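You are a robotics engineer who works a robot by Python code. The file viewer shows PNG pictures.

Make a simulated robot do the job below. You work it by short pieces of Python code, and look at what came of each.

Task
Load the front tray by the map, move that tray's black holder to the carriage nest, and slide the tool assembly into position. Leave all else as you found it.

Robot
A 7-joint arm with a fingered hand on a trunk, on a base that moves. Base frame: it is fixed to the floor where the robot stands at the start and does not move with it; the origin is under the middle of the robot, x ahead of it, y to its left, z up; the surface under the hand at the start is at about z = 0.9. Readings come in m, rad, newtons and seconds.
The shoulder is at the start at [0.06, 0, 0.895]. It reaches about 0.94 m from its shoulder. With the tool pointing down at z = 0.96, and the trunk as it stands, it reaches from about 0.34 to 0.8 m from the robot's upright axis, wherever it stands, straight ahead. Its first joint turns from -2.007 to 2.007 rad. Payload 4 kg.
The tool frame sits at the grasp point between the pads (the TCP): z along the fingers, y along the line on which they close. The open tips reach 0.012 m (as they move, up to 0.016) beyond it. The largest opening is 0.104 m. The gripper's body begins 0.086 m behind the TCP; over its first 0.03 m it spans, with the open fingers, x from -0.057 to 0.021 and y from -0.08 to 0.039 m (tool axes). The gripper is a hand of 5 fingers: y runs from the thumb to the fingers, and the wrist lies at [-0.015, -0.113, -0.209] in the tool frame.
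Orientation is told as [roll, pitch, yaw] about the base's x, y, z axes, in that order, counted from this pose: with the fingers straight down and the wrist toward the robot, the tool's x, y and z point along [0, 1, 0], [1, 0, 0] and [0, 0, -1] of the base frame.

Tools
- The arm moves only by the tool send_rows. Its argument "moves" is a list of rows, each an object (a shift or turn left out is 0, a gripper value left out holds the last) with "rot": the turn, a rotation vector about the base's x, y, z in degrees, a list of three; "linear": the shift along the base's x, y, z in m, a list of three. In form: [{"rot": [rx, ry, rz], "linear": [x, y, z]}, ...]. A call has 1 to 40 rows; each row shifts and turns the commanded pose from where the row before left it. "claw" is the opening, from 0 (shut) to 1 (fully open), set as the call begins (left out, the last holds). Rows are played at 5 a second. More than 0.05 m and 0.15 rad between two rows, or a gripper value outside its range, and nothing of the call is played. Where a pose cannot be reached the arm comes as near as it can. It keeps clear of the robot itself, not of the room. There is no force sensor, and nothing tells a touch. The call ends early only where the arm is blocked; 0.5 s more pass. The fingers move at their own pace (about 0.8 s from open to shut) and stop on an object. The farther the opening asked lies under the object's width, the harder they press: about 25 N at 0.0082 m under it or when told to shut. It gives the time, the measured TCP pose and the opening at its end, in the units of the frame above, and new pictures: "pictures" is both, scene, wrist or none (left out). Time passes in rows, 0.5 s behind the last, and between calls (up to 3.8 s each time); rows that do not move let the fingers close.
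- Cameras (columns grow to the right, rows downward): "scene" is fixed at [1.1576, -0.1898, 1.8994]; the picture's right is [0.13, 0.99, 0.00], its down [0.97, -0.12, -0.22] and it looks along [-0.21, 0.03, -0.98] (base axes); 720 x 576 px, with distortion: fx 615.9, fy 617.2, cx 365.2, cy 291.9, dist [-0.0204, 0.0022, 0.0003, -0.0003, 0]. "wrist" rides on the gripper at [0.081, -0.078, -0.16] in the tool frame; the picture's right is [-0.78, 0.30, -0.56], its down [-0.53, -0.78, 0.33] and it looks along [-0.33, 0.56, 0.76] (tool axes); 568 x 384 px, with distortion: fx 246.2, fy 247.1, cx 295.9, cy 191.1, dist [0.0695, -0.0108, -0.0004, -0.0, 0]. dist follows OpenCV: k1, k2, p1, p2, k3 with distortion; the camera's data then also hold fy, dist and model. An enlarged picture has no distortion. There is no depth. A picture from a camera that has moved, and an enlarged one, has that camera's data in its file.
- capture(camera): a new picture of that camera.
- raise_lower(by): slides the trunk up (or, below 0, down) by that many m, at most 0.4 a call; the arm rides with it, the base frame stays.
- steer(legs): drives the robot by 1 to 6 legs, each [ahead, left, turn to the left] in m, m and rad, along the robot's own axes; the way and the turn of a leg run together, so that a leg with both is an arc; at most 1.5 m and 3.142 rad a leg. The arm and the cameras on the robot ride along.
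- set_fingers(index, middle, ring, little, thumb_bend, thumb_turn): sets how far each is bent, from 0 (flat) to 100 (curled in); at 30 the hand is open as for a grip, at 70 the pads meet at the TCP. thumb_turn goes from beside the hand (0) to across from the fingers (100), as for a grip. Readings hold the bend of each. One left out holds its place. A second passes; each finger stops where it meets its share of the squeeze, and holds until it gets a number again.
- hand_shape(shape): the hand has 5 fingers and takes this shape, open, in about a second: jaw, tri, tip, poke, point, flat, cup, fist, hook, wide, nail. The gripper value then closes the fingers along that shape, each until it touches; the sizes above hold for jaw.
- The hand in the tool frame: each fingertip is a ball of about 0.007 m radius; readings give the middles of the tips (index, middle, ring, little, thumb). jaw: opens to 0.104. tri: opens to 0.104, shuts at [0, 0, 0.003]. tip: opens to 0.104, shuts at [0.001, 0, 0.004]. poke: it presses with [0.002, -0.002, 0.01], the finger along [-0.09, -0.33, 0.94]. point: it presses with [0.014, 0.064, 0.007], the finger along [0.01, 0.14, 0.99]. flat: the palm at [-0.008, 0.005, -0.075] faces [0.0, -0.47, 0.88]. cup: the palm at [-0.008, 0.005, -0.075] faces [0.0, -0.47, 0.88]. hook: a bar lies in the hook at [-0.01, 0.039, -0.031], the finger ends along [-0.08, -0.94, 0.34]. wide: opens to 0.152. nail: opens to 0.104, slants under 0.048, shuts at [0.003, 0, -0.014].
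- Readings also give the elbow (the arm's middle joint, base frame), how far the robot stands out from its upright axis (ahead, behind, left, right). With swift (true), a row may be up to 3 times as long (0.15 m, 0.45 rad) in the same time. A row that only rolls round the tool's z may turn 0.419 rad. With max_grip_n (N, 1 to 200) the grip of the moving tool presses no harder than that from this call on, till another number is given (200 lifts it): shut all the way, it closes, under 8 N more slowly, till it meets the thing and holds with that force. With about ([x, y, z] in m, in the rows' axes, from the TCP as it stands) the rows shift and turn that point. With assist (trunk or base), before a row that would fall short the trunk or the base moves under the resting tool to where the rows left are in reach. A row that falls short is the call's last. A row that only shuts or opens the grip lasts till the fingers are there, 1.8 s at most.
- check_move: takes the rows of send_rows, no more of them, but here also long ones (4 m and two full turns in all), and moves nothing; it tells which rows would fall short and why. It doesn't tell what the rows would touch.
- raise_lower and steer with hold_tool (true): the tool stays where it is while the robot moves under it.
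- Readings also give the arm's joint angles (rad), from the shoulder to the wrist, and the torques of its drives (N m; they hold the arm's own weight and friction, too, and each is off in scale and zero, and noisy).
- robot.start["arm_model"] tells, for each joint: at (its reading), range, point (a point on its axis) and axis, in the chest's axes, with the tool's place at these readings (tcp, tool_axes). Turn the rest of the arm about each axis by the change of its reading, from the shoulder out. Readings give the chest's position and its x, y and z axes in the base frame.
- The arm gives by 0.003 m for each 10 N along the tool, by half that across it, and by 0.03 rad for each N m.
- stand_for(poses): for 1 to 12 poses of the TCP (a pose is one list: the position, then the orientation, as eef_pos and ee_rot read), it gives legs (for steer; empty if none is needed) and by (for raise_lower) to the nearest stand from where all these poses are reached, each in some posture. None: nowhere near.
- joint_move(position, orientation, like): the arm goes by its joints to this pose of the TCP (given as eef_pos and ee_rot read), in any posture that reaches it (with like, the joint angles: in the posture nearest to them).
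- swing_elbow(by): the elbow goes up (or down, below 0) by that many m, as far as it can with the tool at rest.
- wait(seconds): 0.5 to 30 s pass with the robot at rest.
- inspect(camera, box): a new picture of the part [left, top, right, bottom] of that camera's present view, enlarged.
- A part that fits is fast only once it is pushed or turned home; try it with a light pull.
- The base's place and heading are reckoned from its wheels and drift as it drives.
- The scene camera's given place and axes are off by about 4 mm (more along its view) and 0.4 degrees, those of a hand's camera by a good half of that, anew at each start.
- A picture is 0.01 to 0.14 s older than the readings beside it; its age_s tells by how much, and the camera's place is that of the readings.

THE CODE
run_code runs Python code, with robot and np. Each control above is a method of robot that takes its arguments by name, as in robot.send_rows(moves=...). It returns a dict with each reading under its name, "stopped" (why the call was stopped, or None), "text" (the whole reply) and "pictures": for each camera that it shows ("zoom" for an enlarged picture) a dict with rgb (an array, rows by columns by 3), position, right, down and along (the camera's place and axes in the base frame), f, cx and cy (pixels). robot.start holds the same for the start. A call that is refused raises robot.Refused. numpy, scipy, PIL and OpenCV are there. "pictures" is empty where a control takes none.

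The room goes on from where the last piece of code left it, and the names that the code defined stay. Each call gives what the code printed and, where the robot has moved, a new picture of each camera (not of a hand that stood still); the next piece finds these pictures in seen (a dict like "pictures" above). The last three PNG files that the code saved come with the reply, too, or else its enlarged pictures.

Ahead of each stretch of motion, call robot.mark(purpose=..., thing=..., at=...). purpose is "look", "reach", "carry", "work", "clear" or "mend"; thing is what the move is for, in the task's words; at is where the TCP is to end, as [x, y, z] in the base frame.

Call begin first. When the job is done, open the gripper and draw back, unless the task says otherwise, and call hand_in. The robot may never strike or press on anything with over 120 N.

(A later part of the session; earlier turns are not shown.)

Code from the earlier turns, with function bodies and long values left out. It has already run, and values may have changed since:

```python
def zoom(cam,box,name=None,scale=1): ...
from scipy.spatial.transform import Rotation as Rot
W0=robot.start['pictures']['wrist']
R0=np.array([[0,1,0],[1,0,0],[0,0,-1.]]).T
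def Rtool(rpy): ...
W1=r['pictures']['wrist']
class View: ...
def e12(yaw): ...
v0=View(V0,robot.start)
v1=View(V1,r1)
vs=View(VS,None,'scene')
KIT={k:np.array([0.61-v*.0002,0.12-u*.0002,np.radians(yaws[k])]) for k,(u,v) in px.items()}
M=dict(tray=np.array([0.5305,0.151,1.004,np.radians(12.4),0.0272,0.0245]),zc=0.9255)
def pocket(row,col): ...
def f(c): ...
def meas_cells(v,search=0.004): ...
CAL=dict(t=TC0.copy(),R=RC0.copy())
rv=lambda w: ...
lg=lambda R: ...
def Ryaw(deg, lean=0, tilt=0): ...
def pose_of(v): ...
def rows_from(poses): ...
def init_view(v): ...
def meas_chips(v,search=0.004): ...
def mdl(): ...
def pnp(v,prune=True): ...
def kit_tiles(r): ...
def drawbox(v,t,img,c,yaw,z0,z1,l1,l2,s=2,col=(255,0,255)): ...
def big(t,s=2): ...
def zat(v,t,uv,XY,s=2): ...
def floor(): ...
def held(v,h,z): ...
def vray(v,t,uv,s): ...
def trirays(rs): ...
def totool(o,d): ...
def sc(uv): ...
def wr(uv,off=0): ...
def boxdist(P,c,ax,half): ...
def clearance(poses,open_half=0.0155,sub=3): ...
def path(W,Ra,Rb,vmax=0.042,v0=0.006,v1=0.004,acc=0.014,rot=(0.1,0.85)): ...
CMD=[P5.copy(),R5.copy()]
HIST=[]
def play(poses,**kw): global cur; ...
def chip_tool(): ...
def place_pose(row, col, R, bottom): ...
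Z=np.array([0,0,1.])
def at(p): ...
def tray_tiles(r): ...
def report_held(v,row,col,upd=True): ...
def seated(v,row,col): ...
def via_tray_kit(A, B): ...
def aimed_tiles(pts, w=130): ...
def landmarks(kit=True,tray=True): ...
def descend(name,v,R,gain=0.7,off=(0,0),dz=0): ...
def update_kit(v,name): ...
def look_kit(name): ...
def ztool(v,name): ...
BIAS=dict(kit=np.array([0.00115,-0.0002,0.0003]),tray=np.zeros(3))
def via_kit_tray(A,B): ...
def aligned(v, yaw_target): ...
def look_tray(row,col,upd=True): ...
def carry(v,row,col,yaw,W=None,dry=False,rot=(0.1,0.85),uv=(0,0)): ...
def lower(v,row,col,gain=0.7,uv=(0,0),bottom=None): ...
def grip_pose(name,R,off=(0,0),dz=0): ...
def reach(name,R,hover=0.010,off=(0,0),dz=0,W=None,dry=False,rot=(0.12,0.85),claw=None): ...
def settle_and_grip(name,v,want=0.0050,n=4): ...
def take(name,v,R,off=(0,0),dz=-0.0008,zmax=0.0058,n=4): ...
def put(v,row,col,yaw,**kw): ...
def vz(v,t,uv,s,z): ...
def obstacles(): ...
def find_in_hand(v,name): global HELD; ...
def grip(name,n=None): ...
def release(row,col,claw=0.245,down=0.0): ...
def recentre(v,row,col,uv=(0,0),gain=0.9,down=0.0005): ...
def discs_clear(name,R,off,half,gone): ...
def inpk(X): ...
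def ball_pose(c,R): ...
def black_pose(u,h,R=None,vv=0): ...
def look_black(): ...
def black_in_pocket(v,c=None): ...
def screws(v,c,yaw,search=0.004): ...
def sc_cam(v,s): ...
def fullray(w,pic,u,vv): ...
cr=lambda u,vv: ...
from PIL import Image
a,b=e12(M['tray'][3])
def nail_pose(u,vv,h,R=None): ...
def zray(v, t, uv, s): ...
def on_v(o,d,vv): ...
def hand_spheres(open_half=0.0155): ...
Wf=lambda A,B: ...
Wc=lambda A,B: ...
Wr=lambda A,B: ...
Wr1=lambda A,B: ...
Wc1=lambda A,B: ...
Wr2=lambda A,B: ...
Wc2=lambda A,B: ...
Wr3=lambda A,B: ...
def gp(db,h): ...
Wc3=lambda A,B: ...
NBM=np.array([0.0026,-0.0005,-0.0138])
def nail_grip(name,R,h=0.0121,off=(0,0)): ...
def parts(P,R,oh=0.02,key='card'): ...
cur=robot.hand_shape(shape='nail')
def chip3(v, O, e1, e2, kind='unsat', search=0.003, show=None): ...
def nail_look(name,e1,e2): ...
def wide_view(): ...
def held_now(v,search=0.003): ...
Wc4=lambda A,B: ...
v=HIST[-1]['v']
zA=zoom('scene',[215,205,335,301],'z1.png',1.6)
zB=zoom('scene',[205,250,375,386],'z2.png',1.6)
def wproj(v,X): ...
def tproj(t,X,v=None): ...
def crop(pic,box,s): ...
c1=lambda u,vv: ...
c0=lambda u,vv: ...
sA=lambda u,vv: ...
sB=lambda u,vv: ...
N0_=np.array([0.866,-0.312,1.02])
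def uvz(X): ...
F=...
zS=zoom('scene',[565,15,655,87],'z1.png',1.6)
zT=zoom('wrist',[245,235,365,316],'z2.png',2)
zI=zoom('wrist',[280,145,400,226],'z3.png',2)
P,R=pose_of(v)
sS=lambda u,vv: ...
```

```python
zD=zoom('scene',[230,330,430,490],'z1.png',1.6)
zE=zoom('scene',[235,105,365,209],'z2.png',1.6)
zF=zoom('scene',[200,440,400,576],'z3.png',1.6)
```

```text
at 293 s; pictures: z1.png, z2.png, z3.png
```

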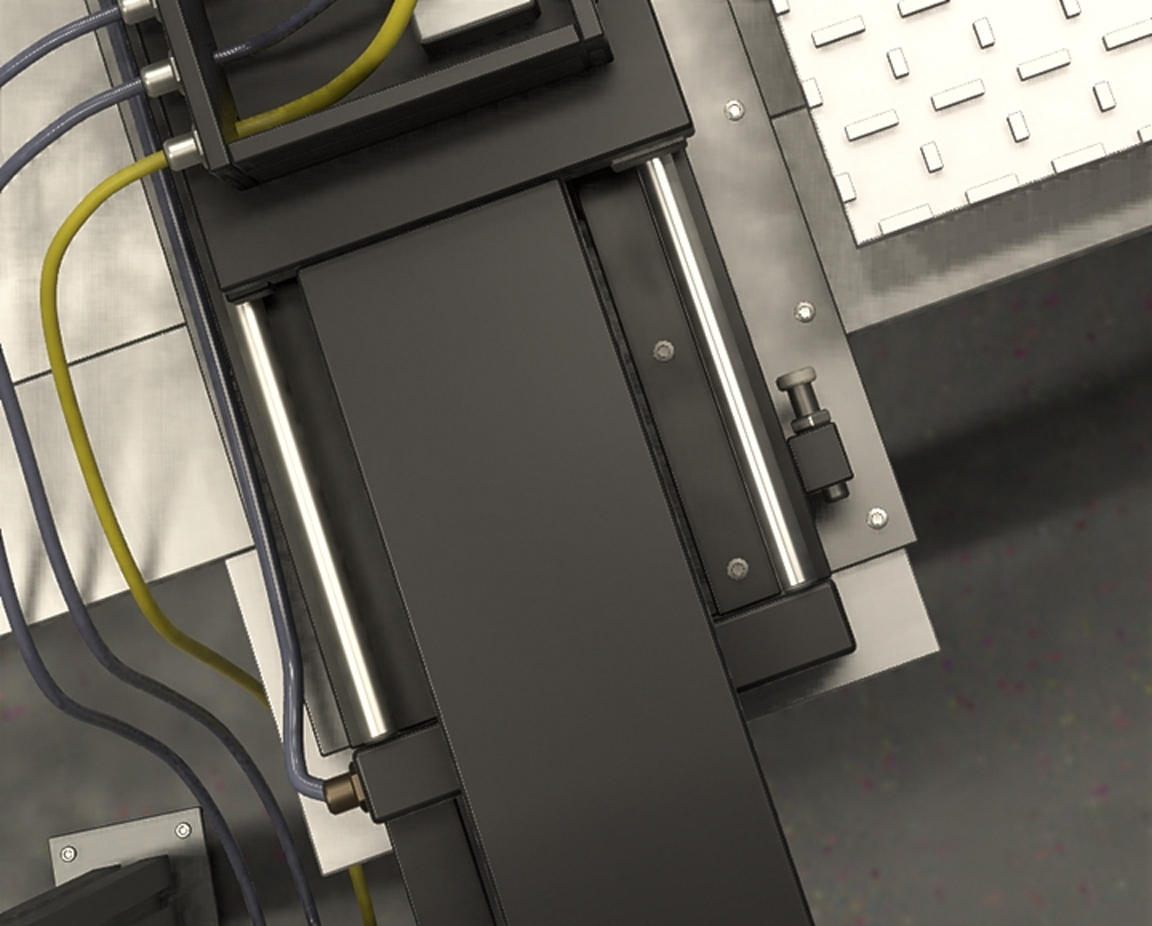

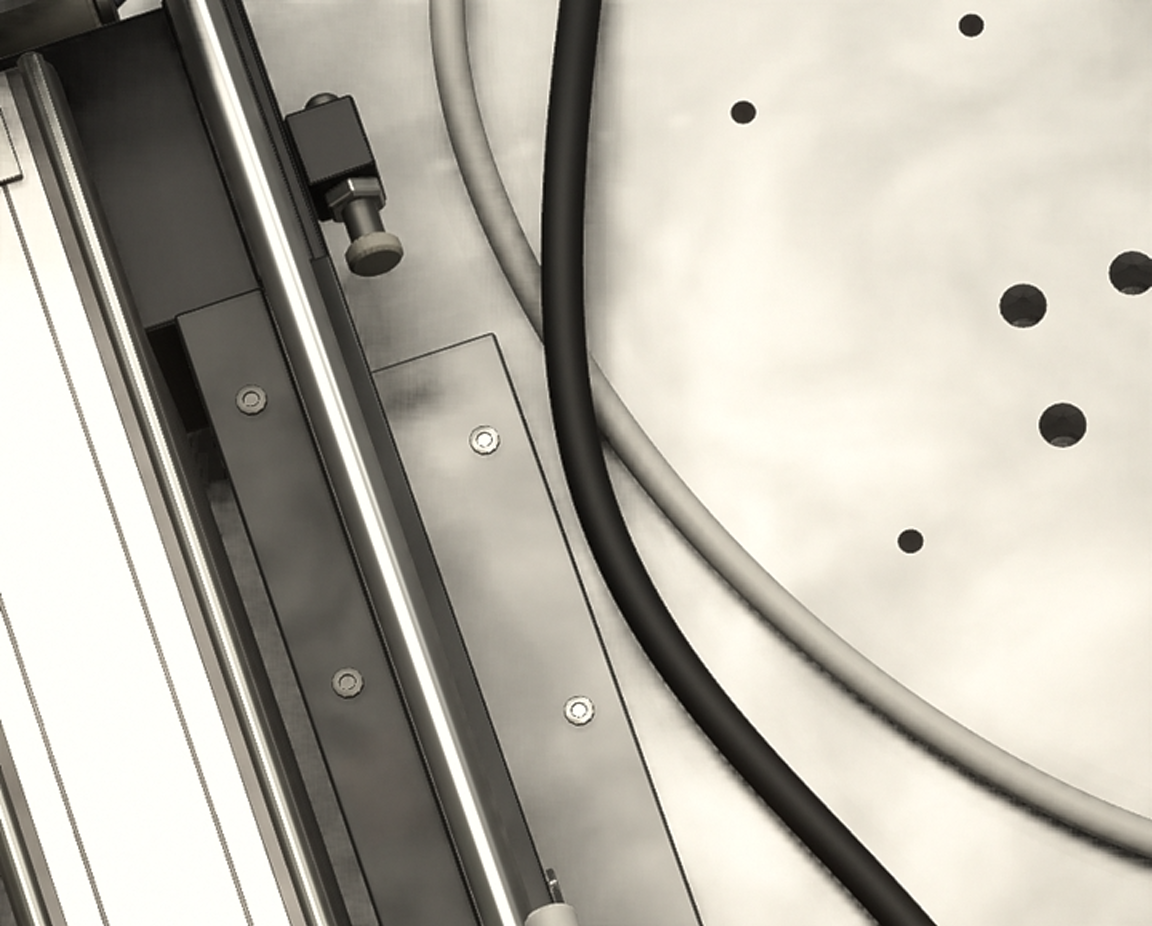

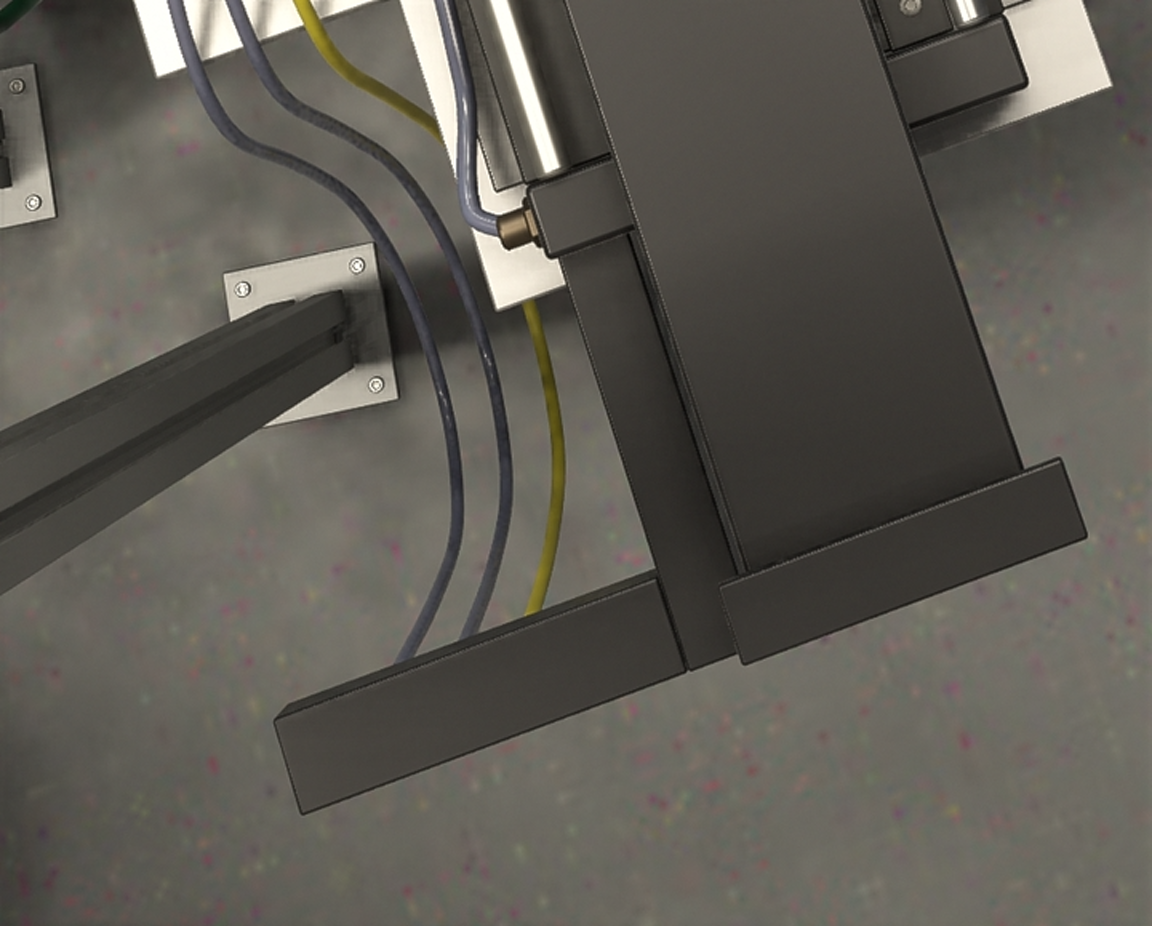

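```python
def p6(P,R):
    e=Rot.from_matrix(R@R0.T).as_euler('xyz');return [float(x) for x in np.r_[P,e]]
NC=N0_+0.0007*a-0.0031*b;KN=N0_+0.1209*a-0.0047*b;KN[2]=1.042
Rn17=Ryaw(-78,17)
pn=[p6(NC+0.002*Z,Rn17),p6(NC+0.09*Z,Rn17)]
print('nest',robot.stand_for(poses=pn)['text'])
for nm,R in {'yaw-78 lean17':Ryaw(-78,17),'yaw-78 lean30':Ryaw(-78,30),'yaw12':Ryaw(12,0),'yaw12 tilt-20':Ryaw(12,0,-20),'yaw-33':Ryaw(-33,10,-10)}.items():
    pk=[p6(KN+0.005*Z,R),p6(KN+0.06*Z,R),p6(KN-0.22*a,R)]
    print(nm,robot.stand_for(poses=pn+pk)['text'])
print(robot.start['arm_model'])
```

```text
nest legs: [[0.225, -0.15, 0.0]]
by: 0.1
yaw-78 lean17 legs: [[0.225, -0.15, 0.0]]
by: 0.2
yaw-78 lean30 legs: [[0.225, -0.15, 0.0]]
by: 0.2
yaw12 legs: [[0.225, -0.225, 0.0]]
by: 0.3
yaw12 tilt-20 legs: [[0.225, -0.225, 0.0]]
by: 0.1
yaw-33 legs: [[0.225, -0.15, 0.0]]
by: 0.2
{'at': [0.12287, 0.0295, -0.048, 1.24337, 0.10978, 1.23203, -0.17261], 'range': [[-1.95477, 1.95477], [-0.31416, 2.70526], [-2.56563, 2.56563], [0.03491, 2.6529], [-2.86234, 2.86234], [-2.00713, 2.00713], [-3.00197, 3.00197]], 'point': [[0.0593, -0.0004, -0.0998], [0.0592, -0.0004, 0.0002], [0.0622, -0.0009, 0.1051], [0.0692, -0.0019, 0.35], [0.1747, -0.0201, 0.383], [0.3988, -0.0587, 0.453], [0.441, -0.0587, 0.3972]], 'axis': [[0.0008, 0.0005, -1.0], [0.1226, 0.9925, 0.0006], [0.0284, -0.0041, 0.9996], [0.17, 0.9854, -0.0008], [0.9418, -0.1623, 0.2943], [0.1372, 0.9851, 0.1039], [0.6024, 0.0003, -0.7982]], 'slides': [False, False, False, False, False, False, False], 'tcp': [0.5124, -0.0436, 0.2439], 'tool_axes': [[0.0001, 1.0, 0.0004], [1.0, -0.0001, 0.0007], [0.0007, 0.0004, -1.0]]}
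at 293 s; pictures: scene, wrist
```

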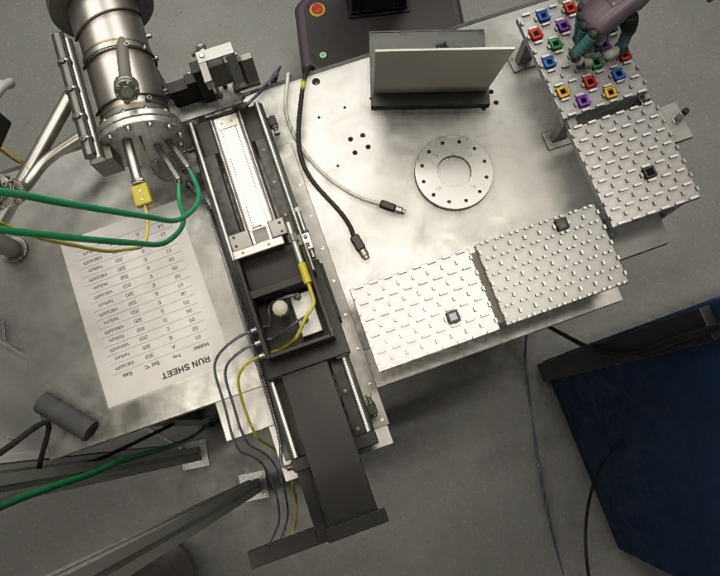

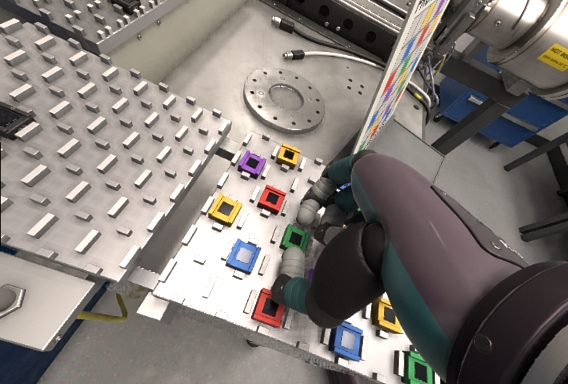

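```python
cK=np.r_[0.5233,0.0300,M['zc']+0.0019]
for i,h in enumerate(HIST[103:],103):
    w=h['v']
    if w is None or not hasattr(w,'p'): continue
    try: s=screws(w,cK,M['tray'][3]+0.02,0.003)
    except Exception as e: continue
    if s[0] is not None and s[1] is not None and min(s[0][1],s[1][1])>0.4:
        d=s[1][0]-s[0][0];print(i,((s[0][0]+s[1][0])/2).round(4),round(np.linalg.norm(d)*1e3,2),round(np.degrees(np.arctan2(d[1],d[0]))-90,1),round(s[0][1],2),round(s[1][1],2),len(w.obs))
print(len(HIST))
```

```text
104 [0.5237 0.0297 0.9177] 15.75 13.6 0.64 0.56 3
147
at 293 s; pictures: none, as the robot has not moved
```

```python
KIT['K']=np.r_[0.5235,0.0297,np.radians(13.5)]
k1,k2=e12(KIT['K'][2]-np.pi/2)     # k1: toward the index, k2: along the rails, away from the robot
Rg=Ryaw(13.5-90,10);offK=(-0.0065*k2)[:2]
G=nail_grip('K',Rg,0.0149,offK);B=G+0.010*Z-BIAS['kit'];A=CMD[0].copy()
ps=path([A,A+0.045*Z,np.array([0.56,0.19,1.042]),np.array([0.525,0.09,1.04]),B+0.06*Z,B],CMD[1],Rg)
cl=clearance(ps[2:-2],0.02);cm=robot.check_move(moves=rows_from(ps))['text'].split('\n')[0];print(len(ps),cl,cm,clearance([(G,Rg)],0.02))
assert cm.startswith('every row') and min(cl.values())>8
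robot.mark(purpose='reach',thing="the front tray's black holder",at=at(G))
r=play(ps);print(np.array(r['fingertips'])[[0,4]],r['finger_gap'],r['joint angles'])
v=look_kit('K')
```

```text
14 {'card': 79.1, 'tray': 37.1, 'tray2': 93.3, 'table': 39.0, 'stop': 266.0} every row is in reach {'card': 71.0, 'tray': 56.7, 'tray2': 190.6, 'table': 7.0, 'stop': 266.0}
[[ 0.003   0.0176 -0.0128]
 [ 0.0017 -0.0177 -0.015 ]] 0.0202 [-1.101, 0.522, -1.002, 1.857, -0.29, 0.824, 1.789]
pnp (4, 0.017018398999199505)  pose-cmd [-0.43 -1.85  0.13] [-4.6 -0.5 -8. ]
chip not found
at 296 s; pictures: scene, wrist, a.png
```

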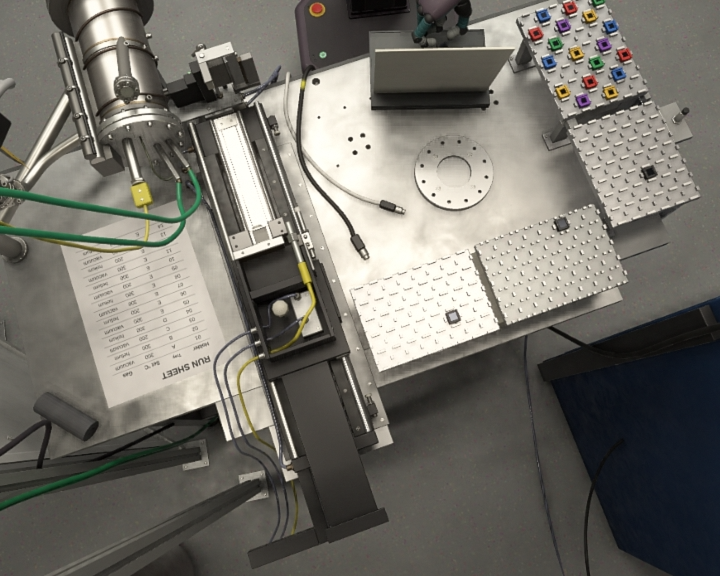

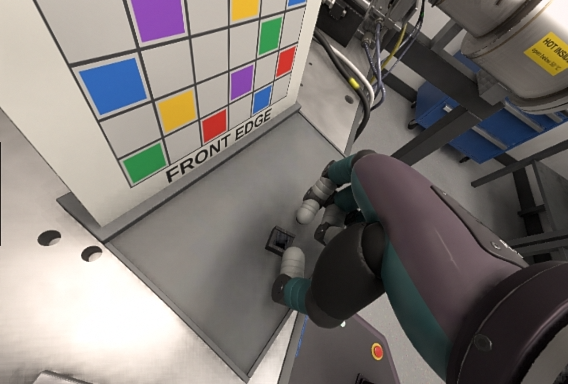

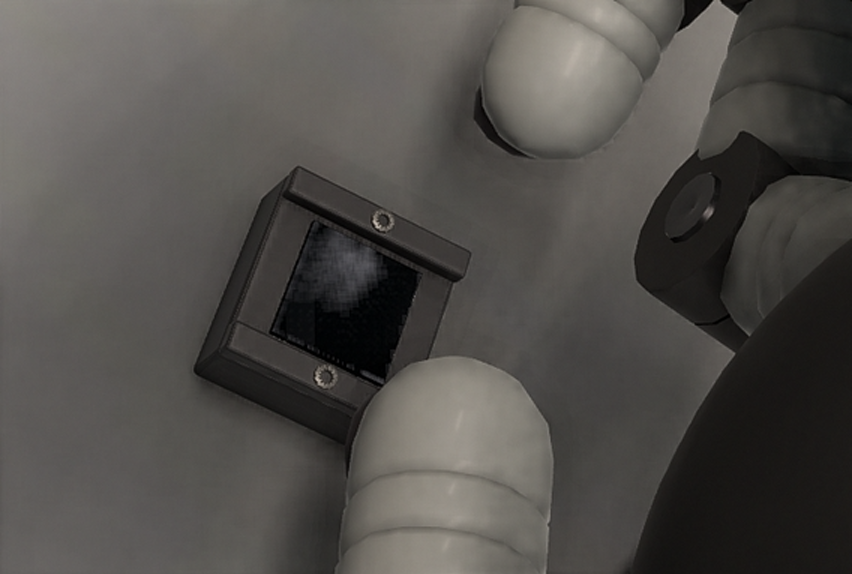

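```python
def kview(prev):
    tl=[zoom('wrist',b_) for b_ in ([70,50,270,185],[170,10,330,118],[100,0,260,108],[90,100,240,201])]+[zoom('wrist',[243,207,338,271])]
    w=View(tl,cur);init_view(w);w.p=w.p+(prev.p-(np.array(prev.r['eef_pos'])+Rtool(prev.r['ee_rot'])@CAL['t']))
    n=meas_cells(w,0.004);q=pnp(w)
    s=screws(w,np.r_[KIT['K'][:2],M['zc']+0.0019],KIT['K'][2],0.003);d=s[1][0]-s[0][0];c=(s[0][0]+s[1][0])/2-0.0019*Z
    w.c=c;w.yaw=np.arctan2(d[1],d[0])-np.pi/2;P,R=pose_of(w)
    w.rel=(P+R@NBM-c)@np.array([k1,k2,Z]).T+[0,0,0.0075]
    print(q,'holder',c.round(4),round(np.degrees(w.yaw),1),'spacing %.2f'%(np.linalg.norm(d)*1e3),round(s[0][1],2),round(s[1][1],2),'ball mid rel',(w.rel*1e3).round(2),'pose-cmd',((P-CMD[0])*1e3).round(2))
    return w
vK=kview(v)
fl1=zoom('wrist',[330,0,568,161],'z1.png',2)
fl2=zoom('wrist',[380,110,568,237],'z2.png',2)
fl3=zoom('wrist',[250,270,420,384],'z3.png',2)
vFL=vK;WFL=robot.capture(camera='wrist')['pictures']['wrist']
```

```text
(6, 0.013840878594231991) holder [0.5229 0.0293 0.9158] 13.1 spacing 15.15 0.61 0.62 ball mid rel [ 1.6  -7.12 24.69] pose-cmd [-0.41 -1.95 -0.  ]
at 296 s; pictures: z1.png, z2.png, z3.png
```

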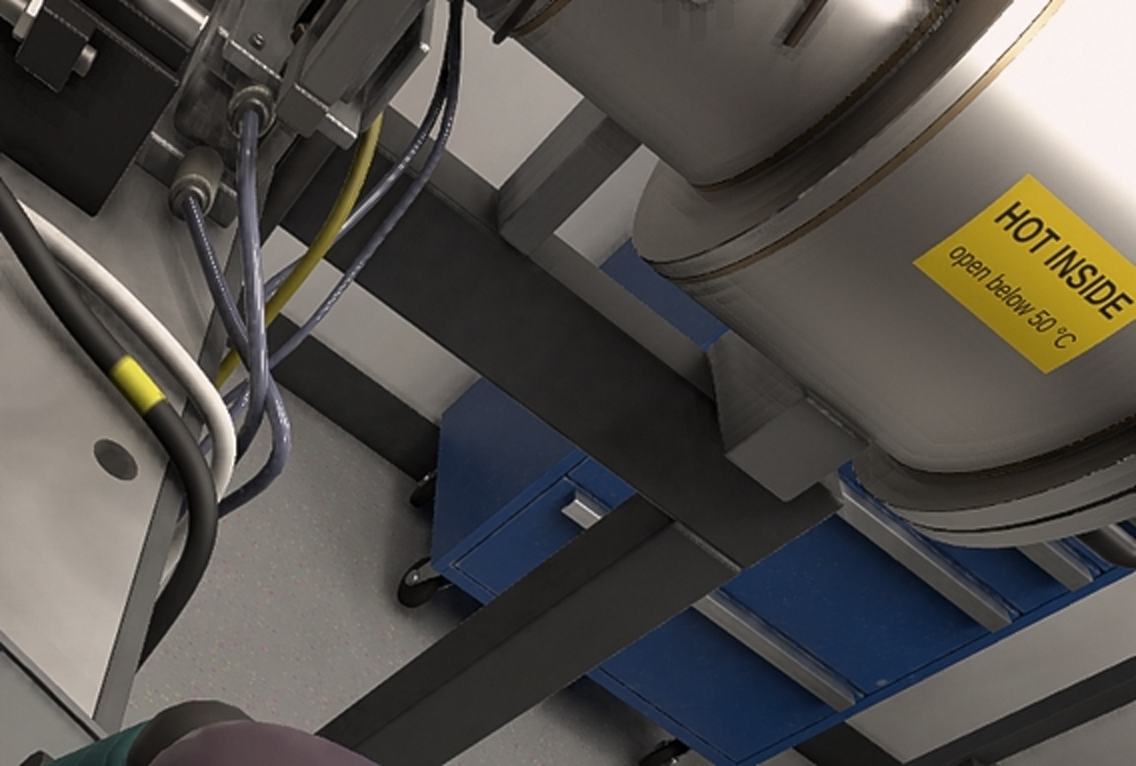

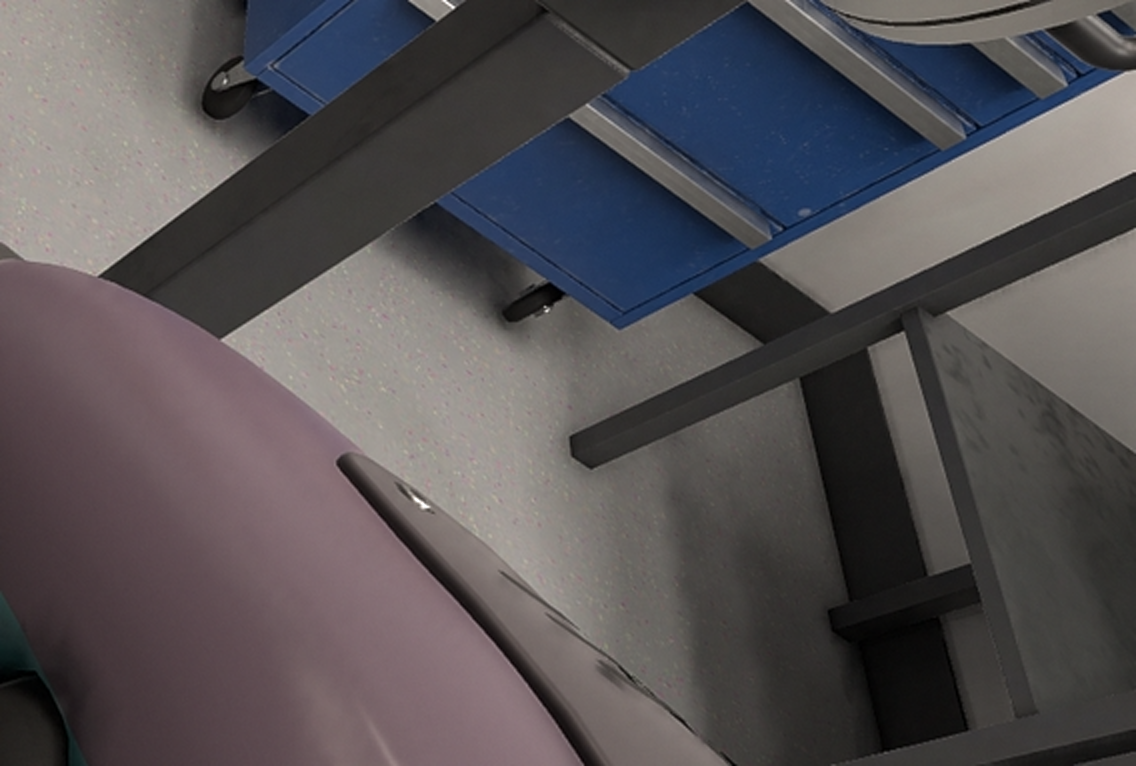

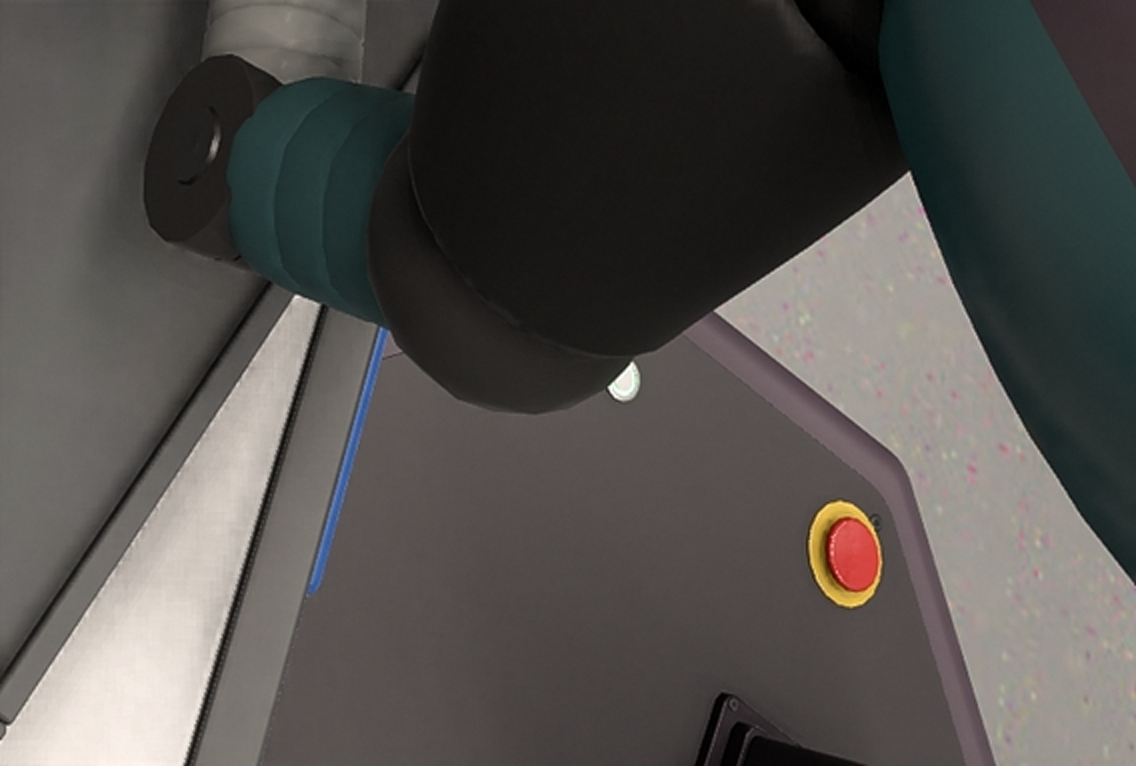

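```python
KIT['K']=np.r_[vK.c[:2],vK.yaw]
A=CMD[0].copy();T=A-0.0011*k1+0.0005*k2-0.0099*Z
r=play([tuple(CMD),(np.r_[T[:2],A[2]*0.72+T[2]*0.28],Rg),(np.r_[T[:2],A[2]*0.25+T[2]*0.75],Rg),(T,Rg)])
print(np.array(r['fingertips'])[[0,4]])
vK=kview(vK);Image.fromarray(big(vK.t[-1],1.5)).save('a.png')
```

```text
[[ 0.003   0.0176 -0.0128]
 [ 0.0017 -0.0177 -0.015 ]]
(6, 0.0161388364324353) holder [0.5229 0.0293 0.9158] 13.1 spacing 15.15 0.62 0.62 ball mid rel [ 0.19 -6.55 15.36] pose-cmd [-0.41 -1.66  0.56]
at 297 s; pictures: scene, wrist, a.png
```

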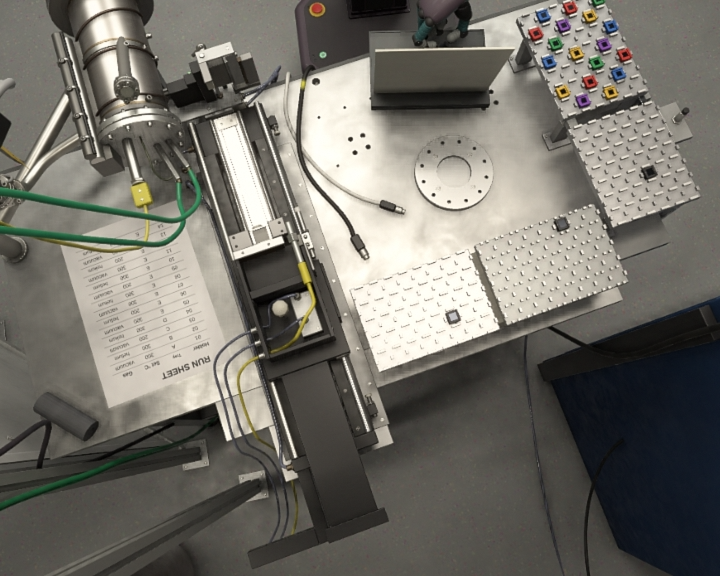

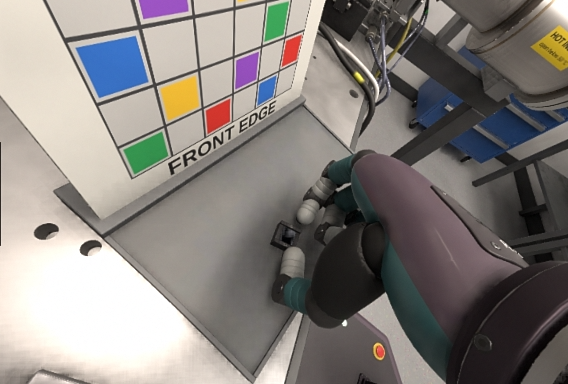

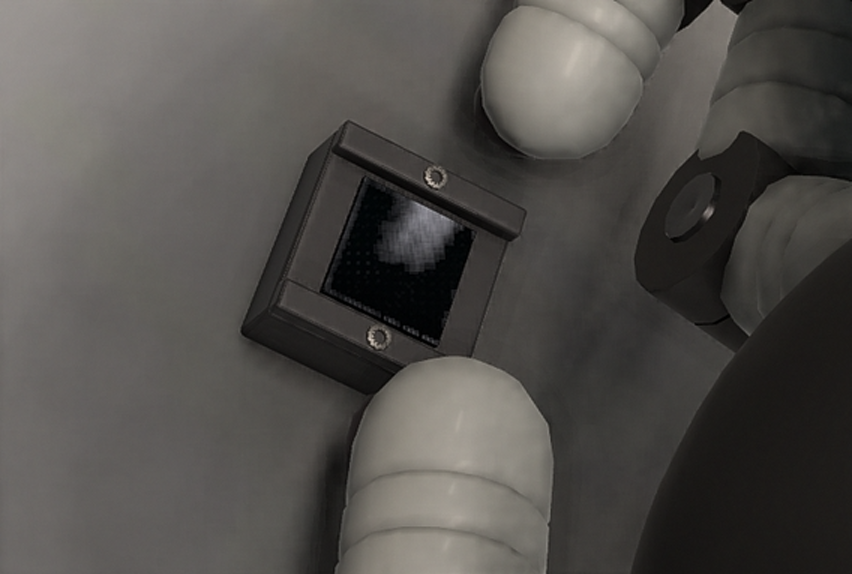

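```python
A=CMD[0].copy();T=A-0.0007*Z+0.0003*k2
r=play([tuple(CMD),(T,Rg),(T,Rg),(T,Rg)],claw=0.09,max_grip_n=4);print(np.array(r['fingertips'])[[0,4]],r['finger_gap'])
vK=kview(vK);Image.fromarray(big(vK.t[-1],1.5)).save('a.png')
```

```text
[[ 0.0031  0.0127 -0.0135]
 [ 0.0035 -0.0149 -0.0146]] 0.012
(6, 0.015905923715300186) holder [0.5237 0.0305 0.9158] 15.2 spacing 15.21 0.65 0.62 ball mid rel [ 0.68 -6.97 14.69] pose-cmd [-0.26 -1.12  0.59]
at 299 s; pictures: scene, wrist, a.png
```

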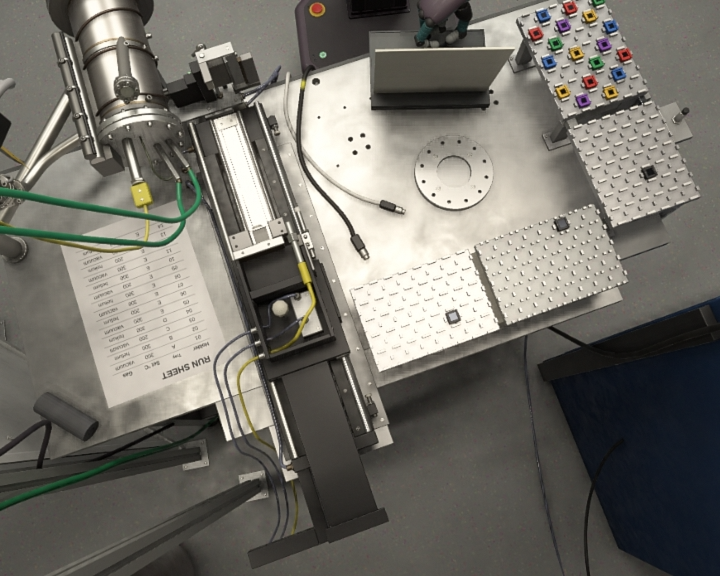

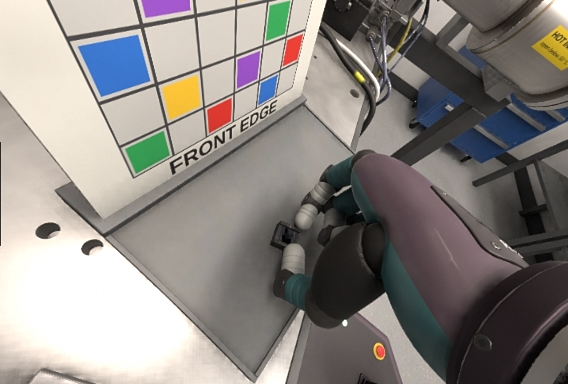

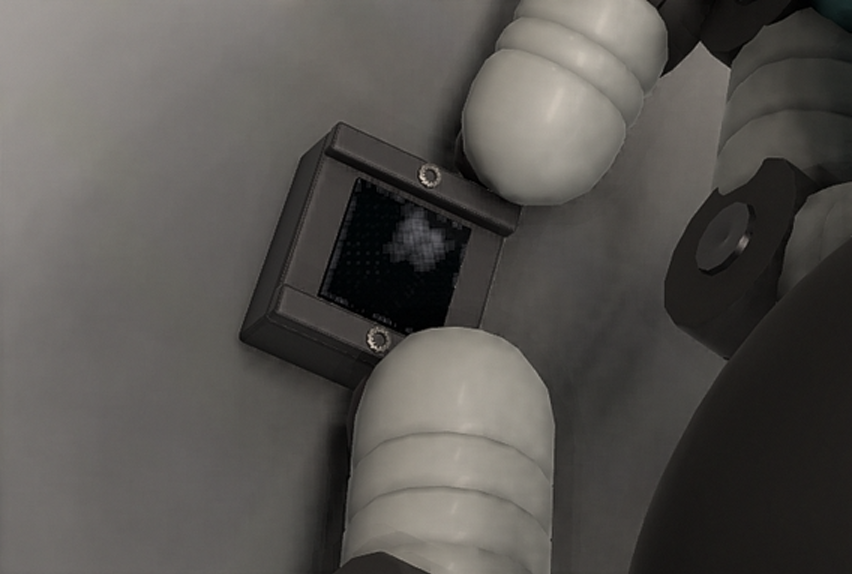

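```python
HELD=dict(q=vK.C.T@(vK.c-vK.p),e=vK.C.T@e12(vK.yaw)[0],up=vK.C.T@Z,name='K');print(chip_tool()*1e3)
def black_now(v):
    X=v.p+v.C@HELD['q'];e=v.C@HELD['e'];yaw=np.arctan2(e[1],e[0])
    s=screws(v,X+0.0019*Z,yaw,0.002);d=s[1][0]-s[0][0];c=(s[0][0]+s[1][0])/2-0.0019*Z
    e1,e2=e12(yaw);print('slip u %.2f v %.2f turn %.1f spacing %.2f'%((c-X)@e1*1e3,(c-X)@e2*1e3,np.degrees(np.arctan2(d[1],d[0])-np.pi/2-yaw),np.linalg.norm(d)*1e3),round(s[0][1],2),round(s[1][1],2))
    return c,np.arctan2(d[1],d[0])-np.pi/2
A=CMD[0].copy()
robot.mark(purpose='carry',thing="the front tray's black holder to the carriage nest",at=at(NC))
r=play([tuple(CMD)]+[(A+h*Z,Rg) for h in (0.0015,0.005,0.011,0.018)]);print(np.array(r['fingertips'])[[0,4]],r['finger_gap'])
w=View([zoom('wrist',[243,207,338,271],'a.png',1.5)],cur);init_view(w);black_now(w)
```

```text
[ 8.214  -1.2701 -5.5205]
[[ 0.0031  0.0127 -0.0135]
 [ 0.0035 -0.0149 -0.0146]] 0.0114
slip u 0.28 v 0.35 turn 0.2 spacing 15.10 0.59 0.63
at 300 s; pictures: scene, wrist, a.png
```

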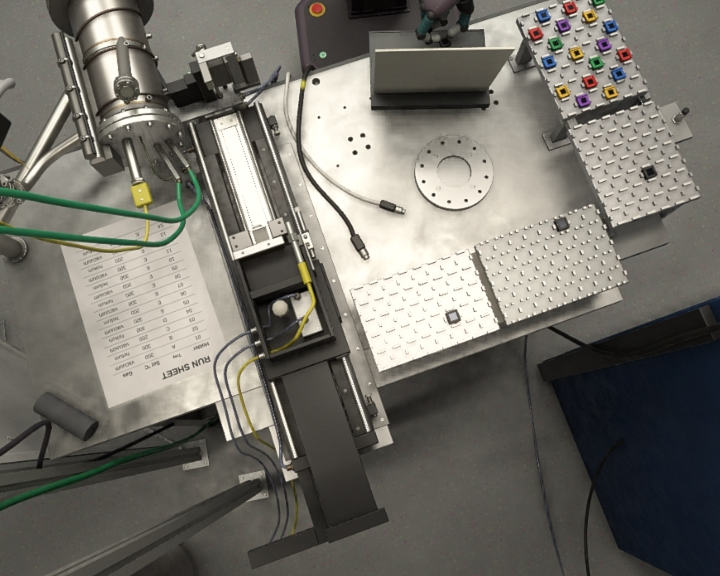

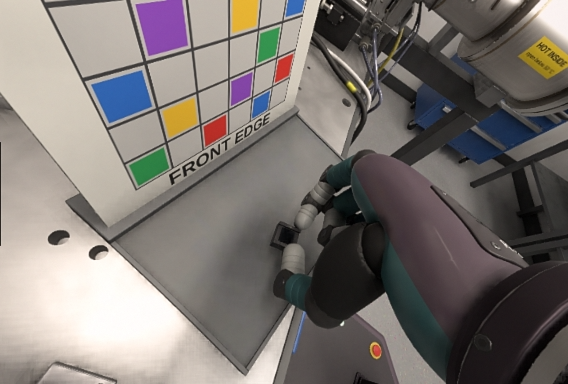

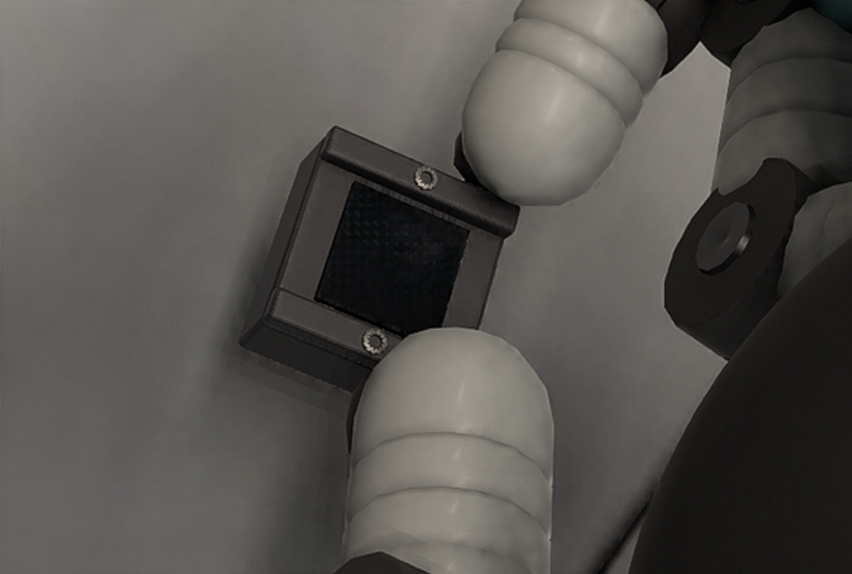

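```python
w=View([zoom('wrist',[243,207,338,271],'a.png',1.5)],cur);init_view(w);black_now(w)
r=robot.wait(seconds=1.0);print(r['time_s'],r['finger_gap'])
w=View([zoom('wrist',[243,207,338,271],'b.png',1.5)],cur);init_view(w);black_now(w)
```

```text
slip u 0.28 v 0.35 turn 0.2 spacing 15.10 0.58 0.63
301.1 0.0114
slip u 0.28 v 0.35 turn 0.2 spacing 15.10 0.59 0.64
at 301 s; pictures: scene, wrist, a.png, b.png
```

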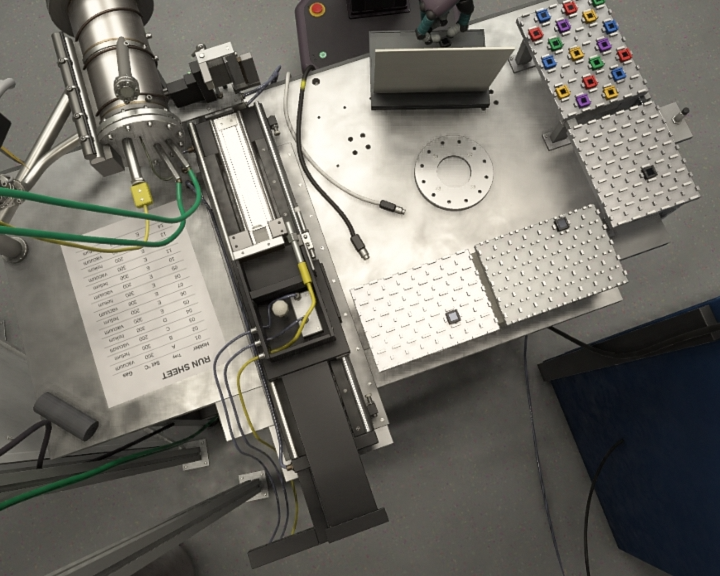

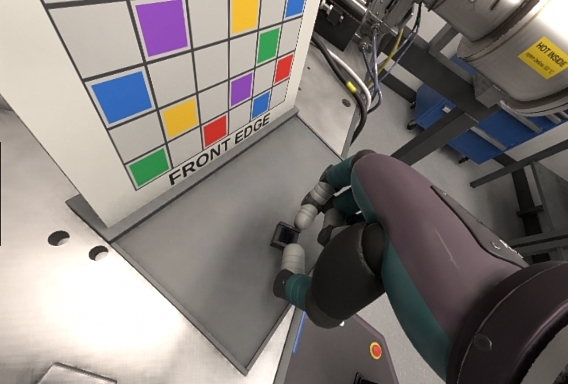

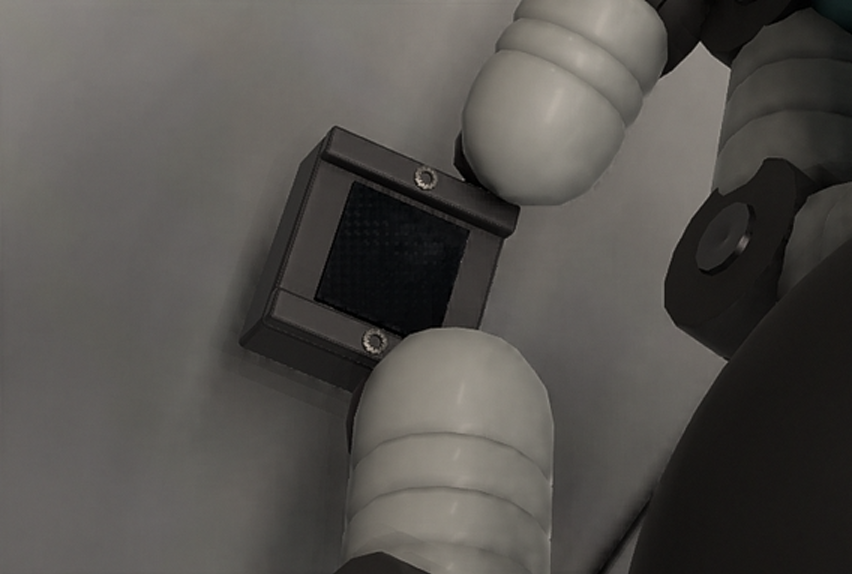

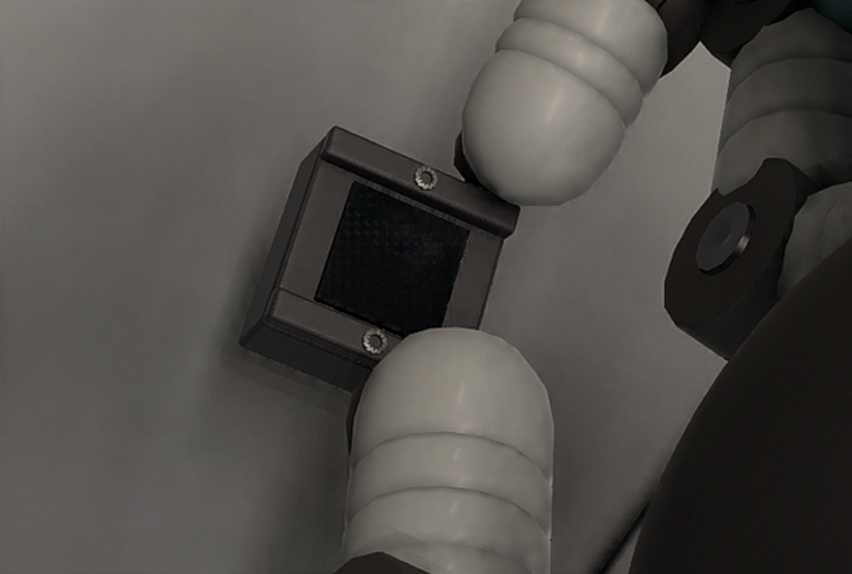

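```python
A=CMD[0].copy()
print([clearance([(A+h*Z,Rg)],0.016)['card'] for h in np.arange(0,0.26,0.025)])
def seg(p0,p1,n): 
    w_=lg(p1[1]@p0[1].T);return [(p0[0]+(p1[0]-p0[0])*k,rv(w_*k)@p0[1]) for k in np.linspace(0,1,n+1)[1:]]
def test(dx,dy,by,Rk_):
    sh=np.array([dx,dy,by]);Rn2=Ryaw(-80,10)
    key=[(NC+0.09*Z-sh,Rn2),(NC-sh,Rn2),(NC+0.08*Z-sh,Rn2),(KN+0.06*Z-sh,Rk_),(KN+0.003*Z-sh,Rk_),(KN+0.003*Z-0.23*a-sh,Rk_)]
    ps=[tuple(CMD)]
    for k_,n in zip(key,(8,2,2,10,2,6)): ps+=seg(ps[-1],k_,n)
    return robot.check_move(moves=rows_from(ps))['text'].split('\n')[0][:110]
for dx,dy in ((0.17,-0.10),(0.19,-0.12),(0.21,-0.08),(0.21,-0.14),(0.17,-0.18)):
    for by in (0.15,0.25):
        print(dx,dy,by,'|',test(dx,dy,by,Ryaw(-15,10,-15)))
```

```text
[75.8, 81.9, 87.9, 94.0, 100.1, 106.1, 112.2, 118.2, 124.6, 134.3, 145.2]
0.17 -0.1 0.15 | every row is in reach
0.17 -0.1 0.25 | every row is in reach
0.19 -0.12 0.15 | every row is in reach
0.19 -0.12 0.25 | every row is in reach
0.21 -0.08 0.15 | every row is in reach
0.21 -0.08 0.25 | every row is in reach
0.21 -0.14 0.15 | every row is in reach
0.21 -0.14 0.25 | every row is in reach
0.17 -0.18 0.15 | every row is in reach
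0.17 -0.18 0.25 | every row is in reach
at 301 s; pictures: scene, wrist
```

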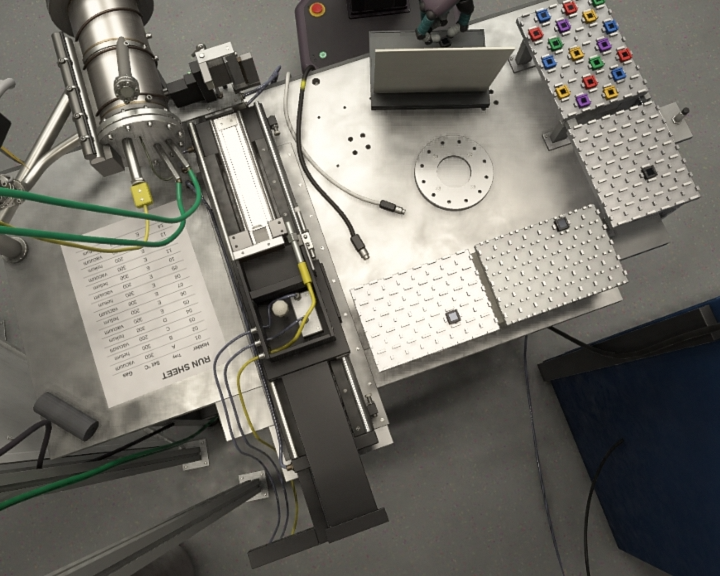

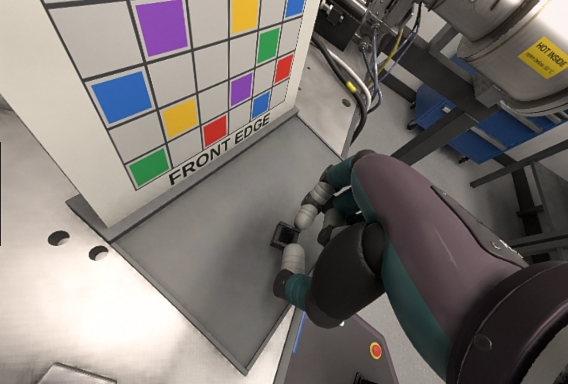

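```python
p_before=np.array(cur['eef_pos'])
r=robot.raise_lower(by=0.24);cur=r;print(r['text'])
CMD[0]=CMD[0]+0.24*Z
w=View([zoom('wrist',[243,207,338,271],'a.png',1.5)],cur);init_view(w);black_now(w)
WU=robot.capture(camera='wrist')['pictures']['wrist'];vU=w
Image.fromarray(big(WU,2)).save('z1.png')
```

```text
time_s: 304.4
eef_pos: [0.5163, 0.0284, 1.1652]
ee_rot: [0.174, -0.004, -1.344]
finger_gap: 0.0115
shape: nail
bend: [73.0, 98.0, 99.0, 100.0, 50.0, 100.0]
fingertips: [[0.0031, 0.0127, -0.0135], [-0.0086, -0.0036, -0.0547], [-0.0254, -0.0065, -0.0621], [-0.0354, -0.0074, -0.0675], [0.0035, -0.0149, -0.0146]]
joint angles: [-1.121, 0.513, -1.019, 1.845, -0.286, 0.848, 1.778]
joint torques: [-1.52, -10.12, -3.95, -5.94, -0.73, -0.14, 0.05]
elbow: [0.1357, 0.1561, 1.5397]
trunk travel left (down, up): [-0.815, 0.175]
robot x, y, heading: [-0.0012, -0.0035, -0.001]
stands out: [0.535, 0.276, 0.276, 0.276]
chest position: [0.0021, 0.0018, 1.2343]
chest axes: [[1.0, 0.0, -0.0011], [0.0, 1.0, -0.0013], [0.0011, 0.0013, 1.0]]
slip u 0.28 v 0.47 turn 0.2 spacing 15.15 0.64 0.62
at 304 s; pictures: scene, wrist, a.png, z1.png
```

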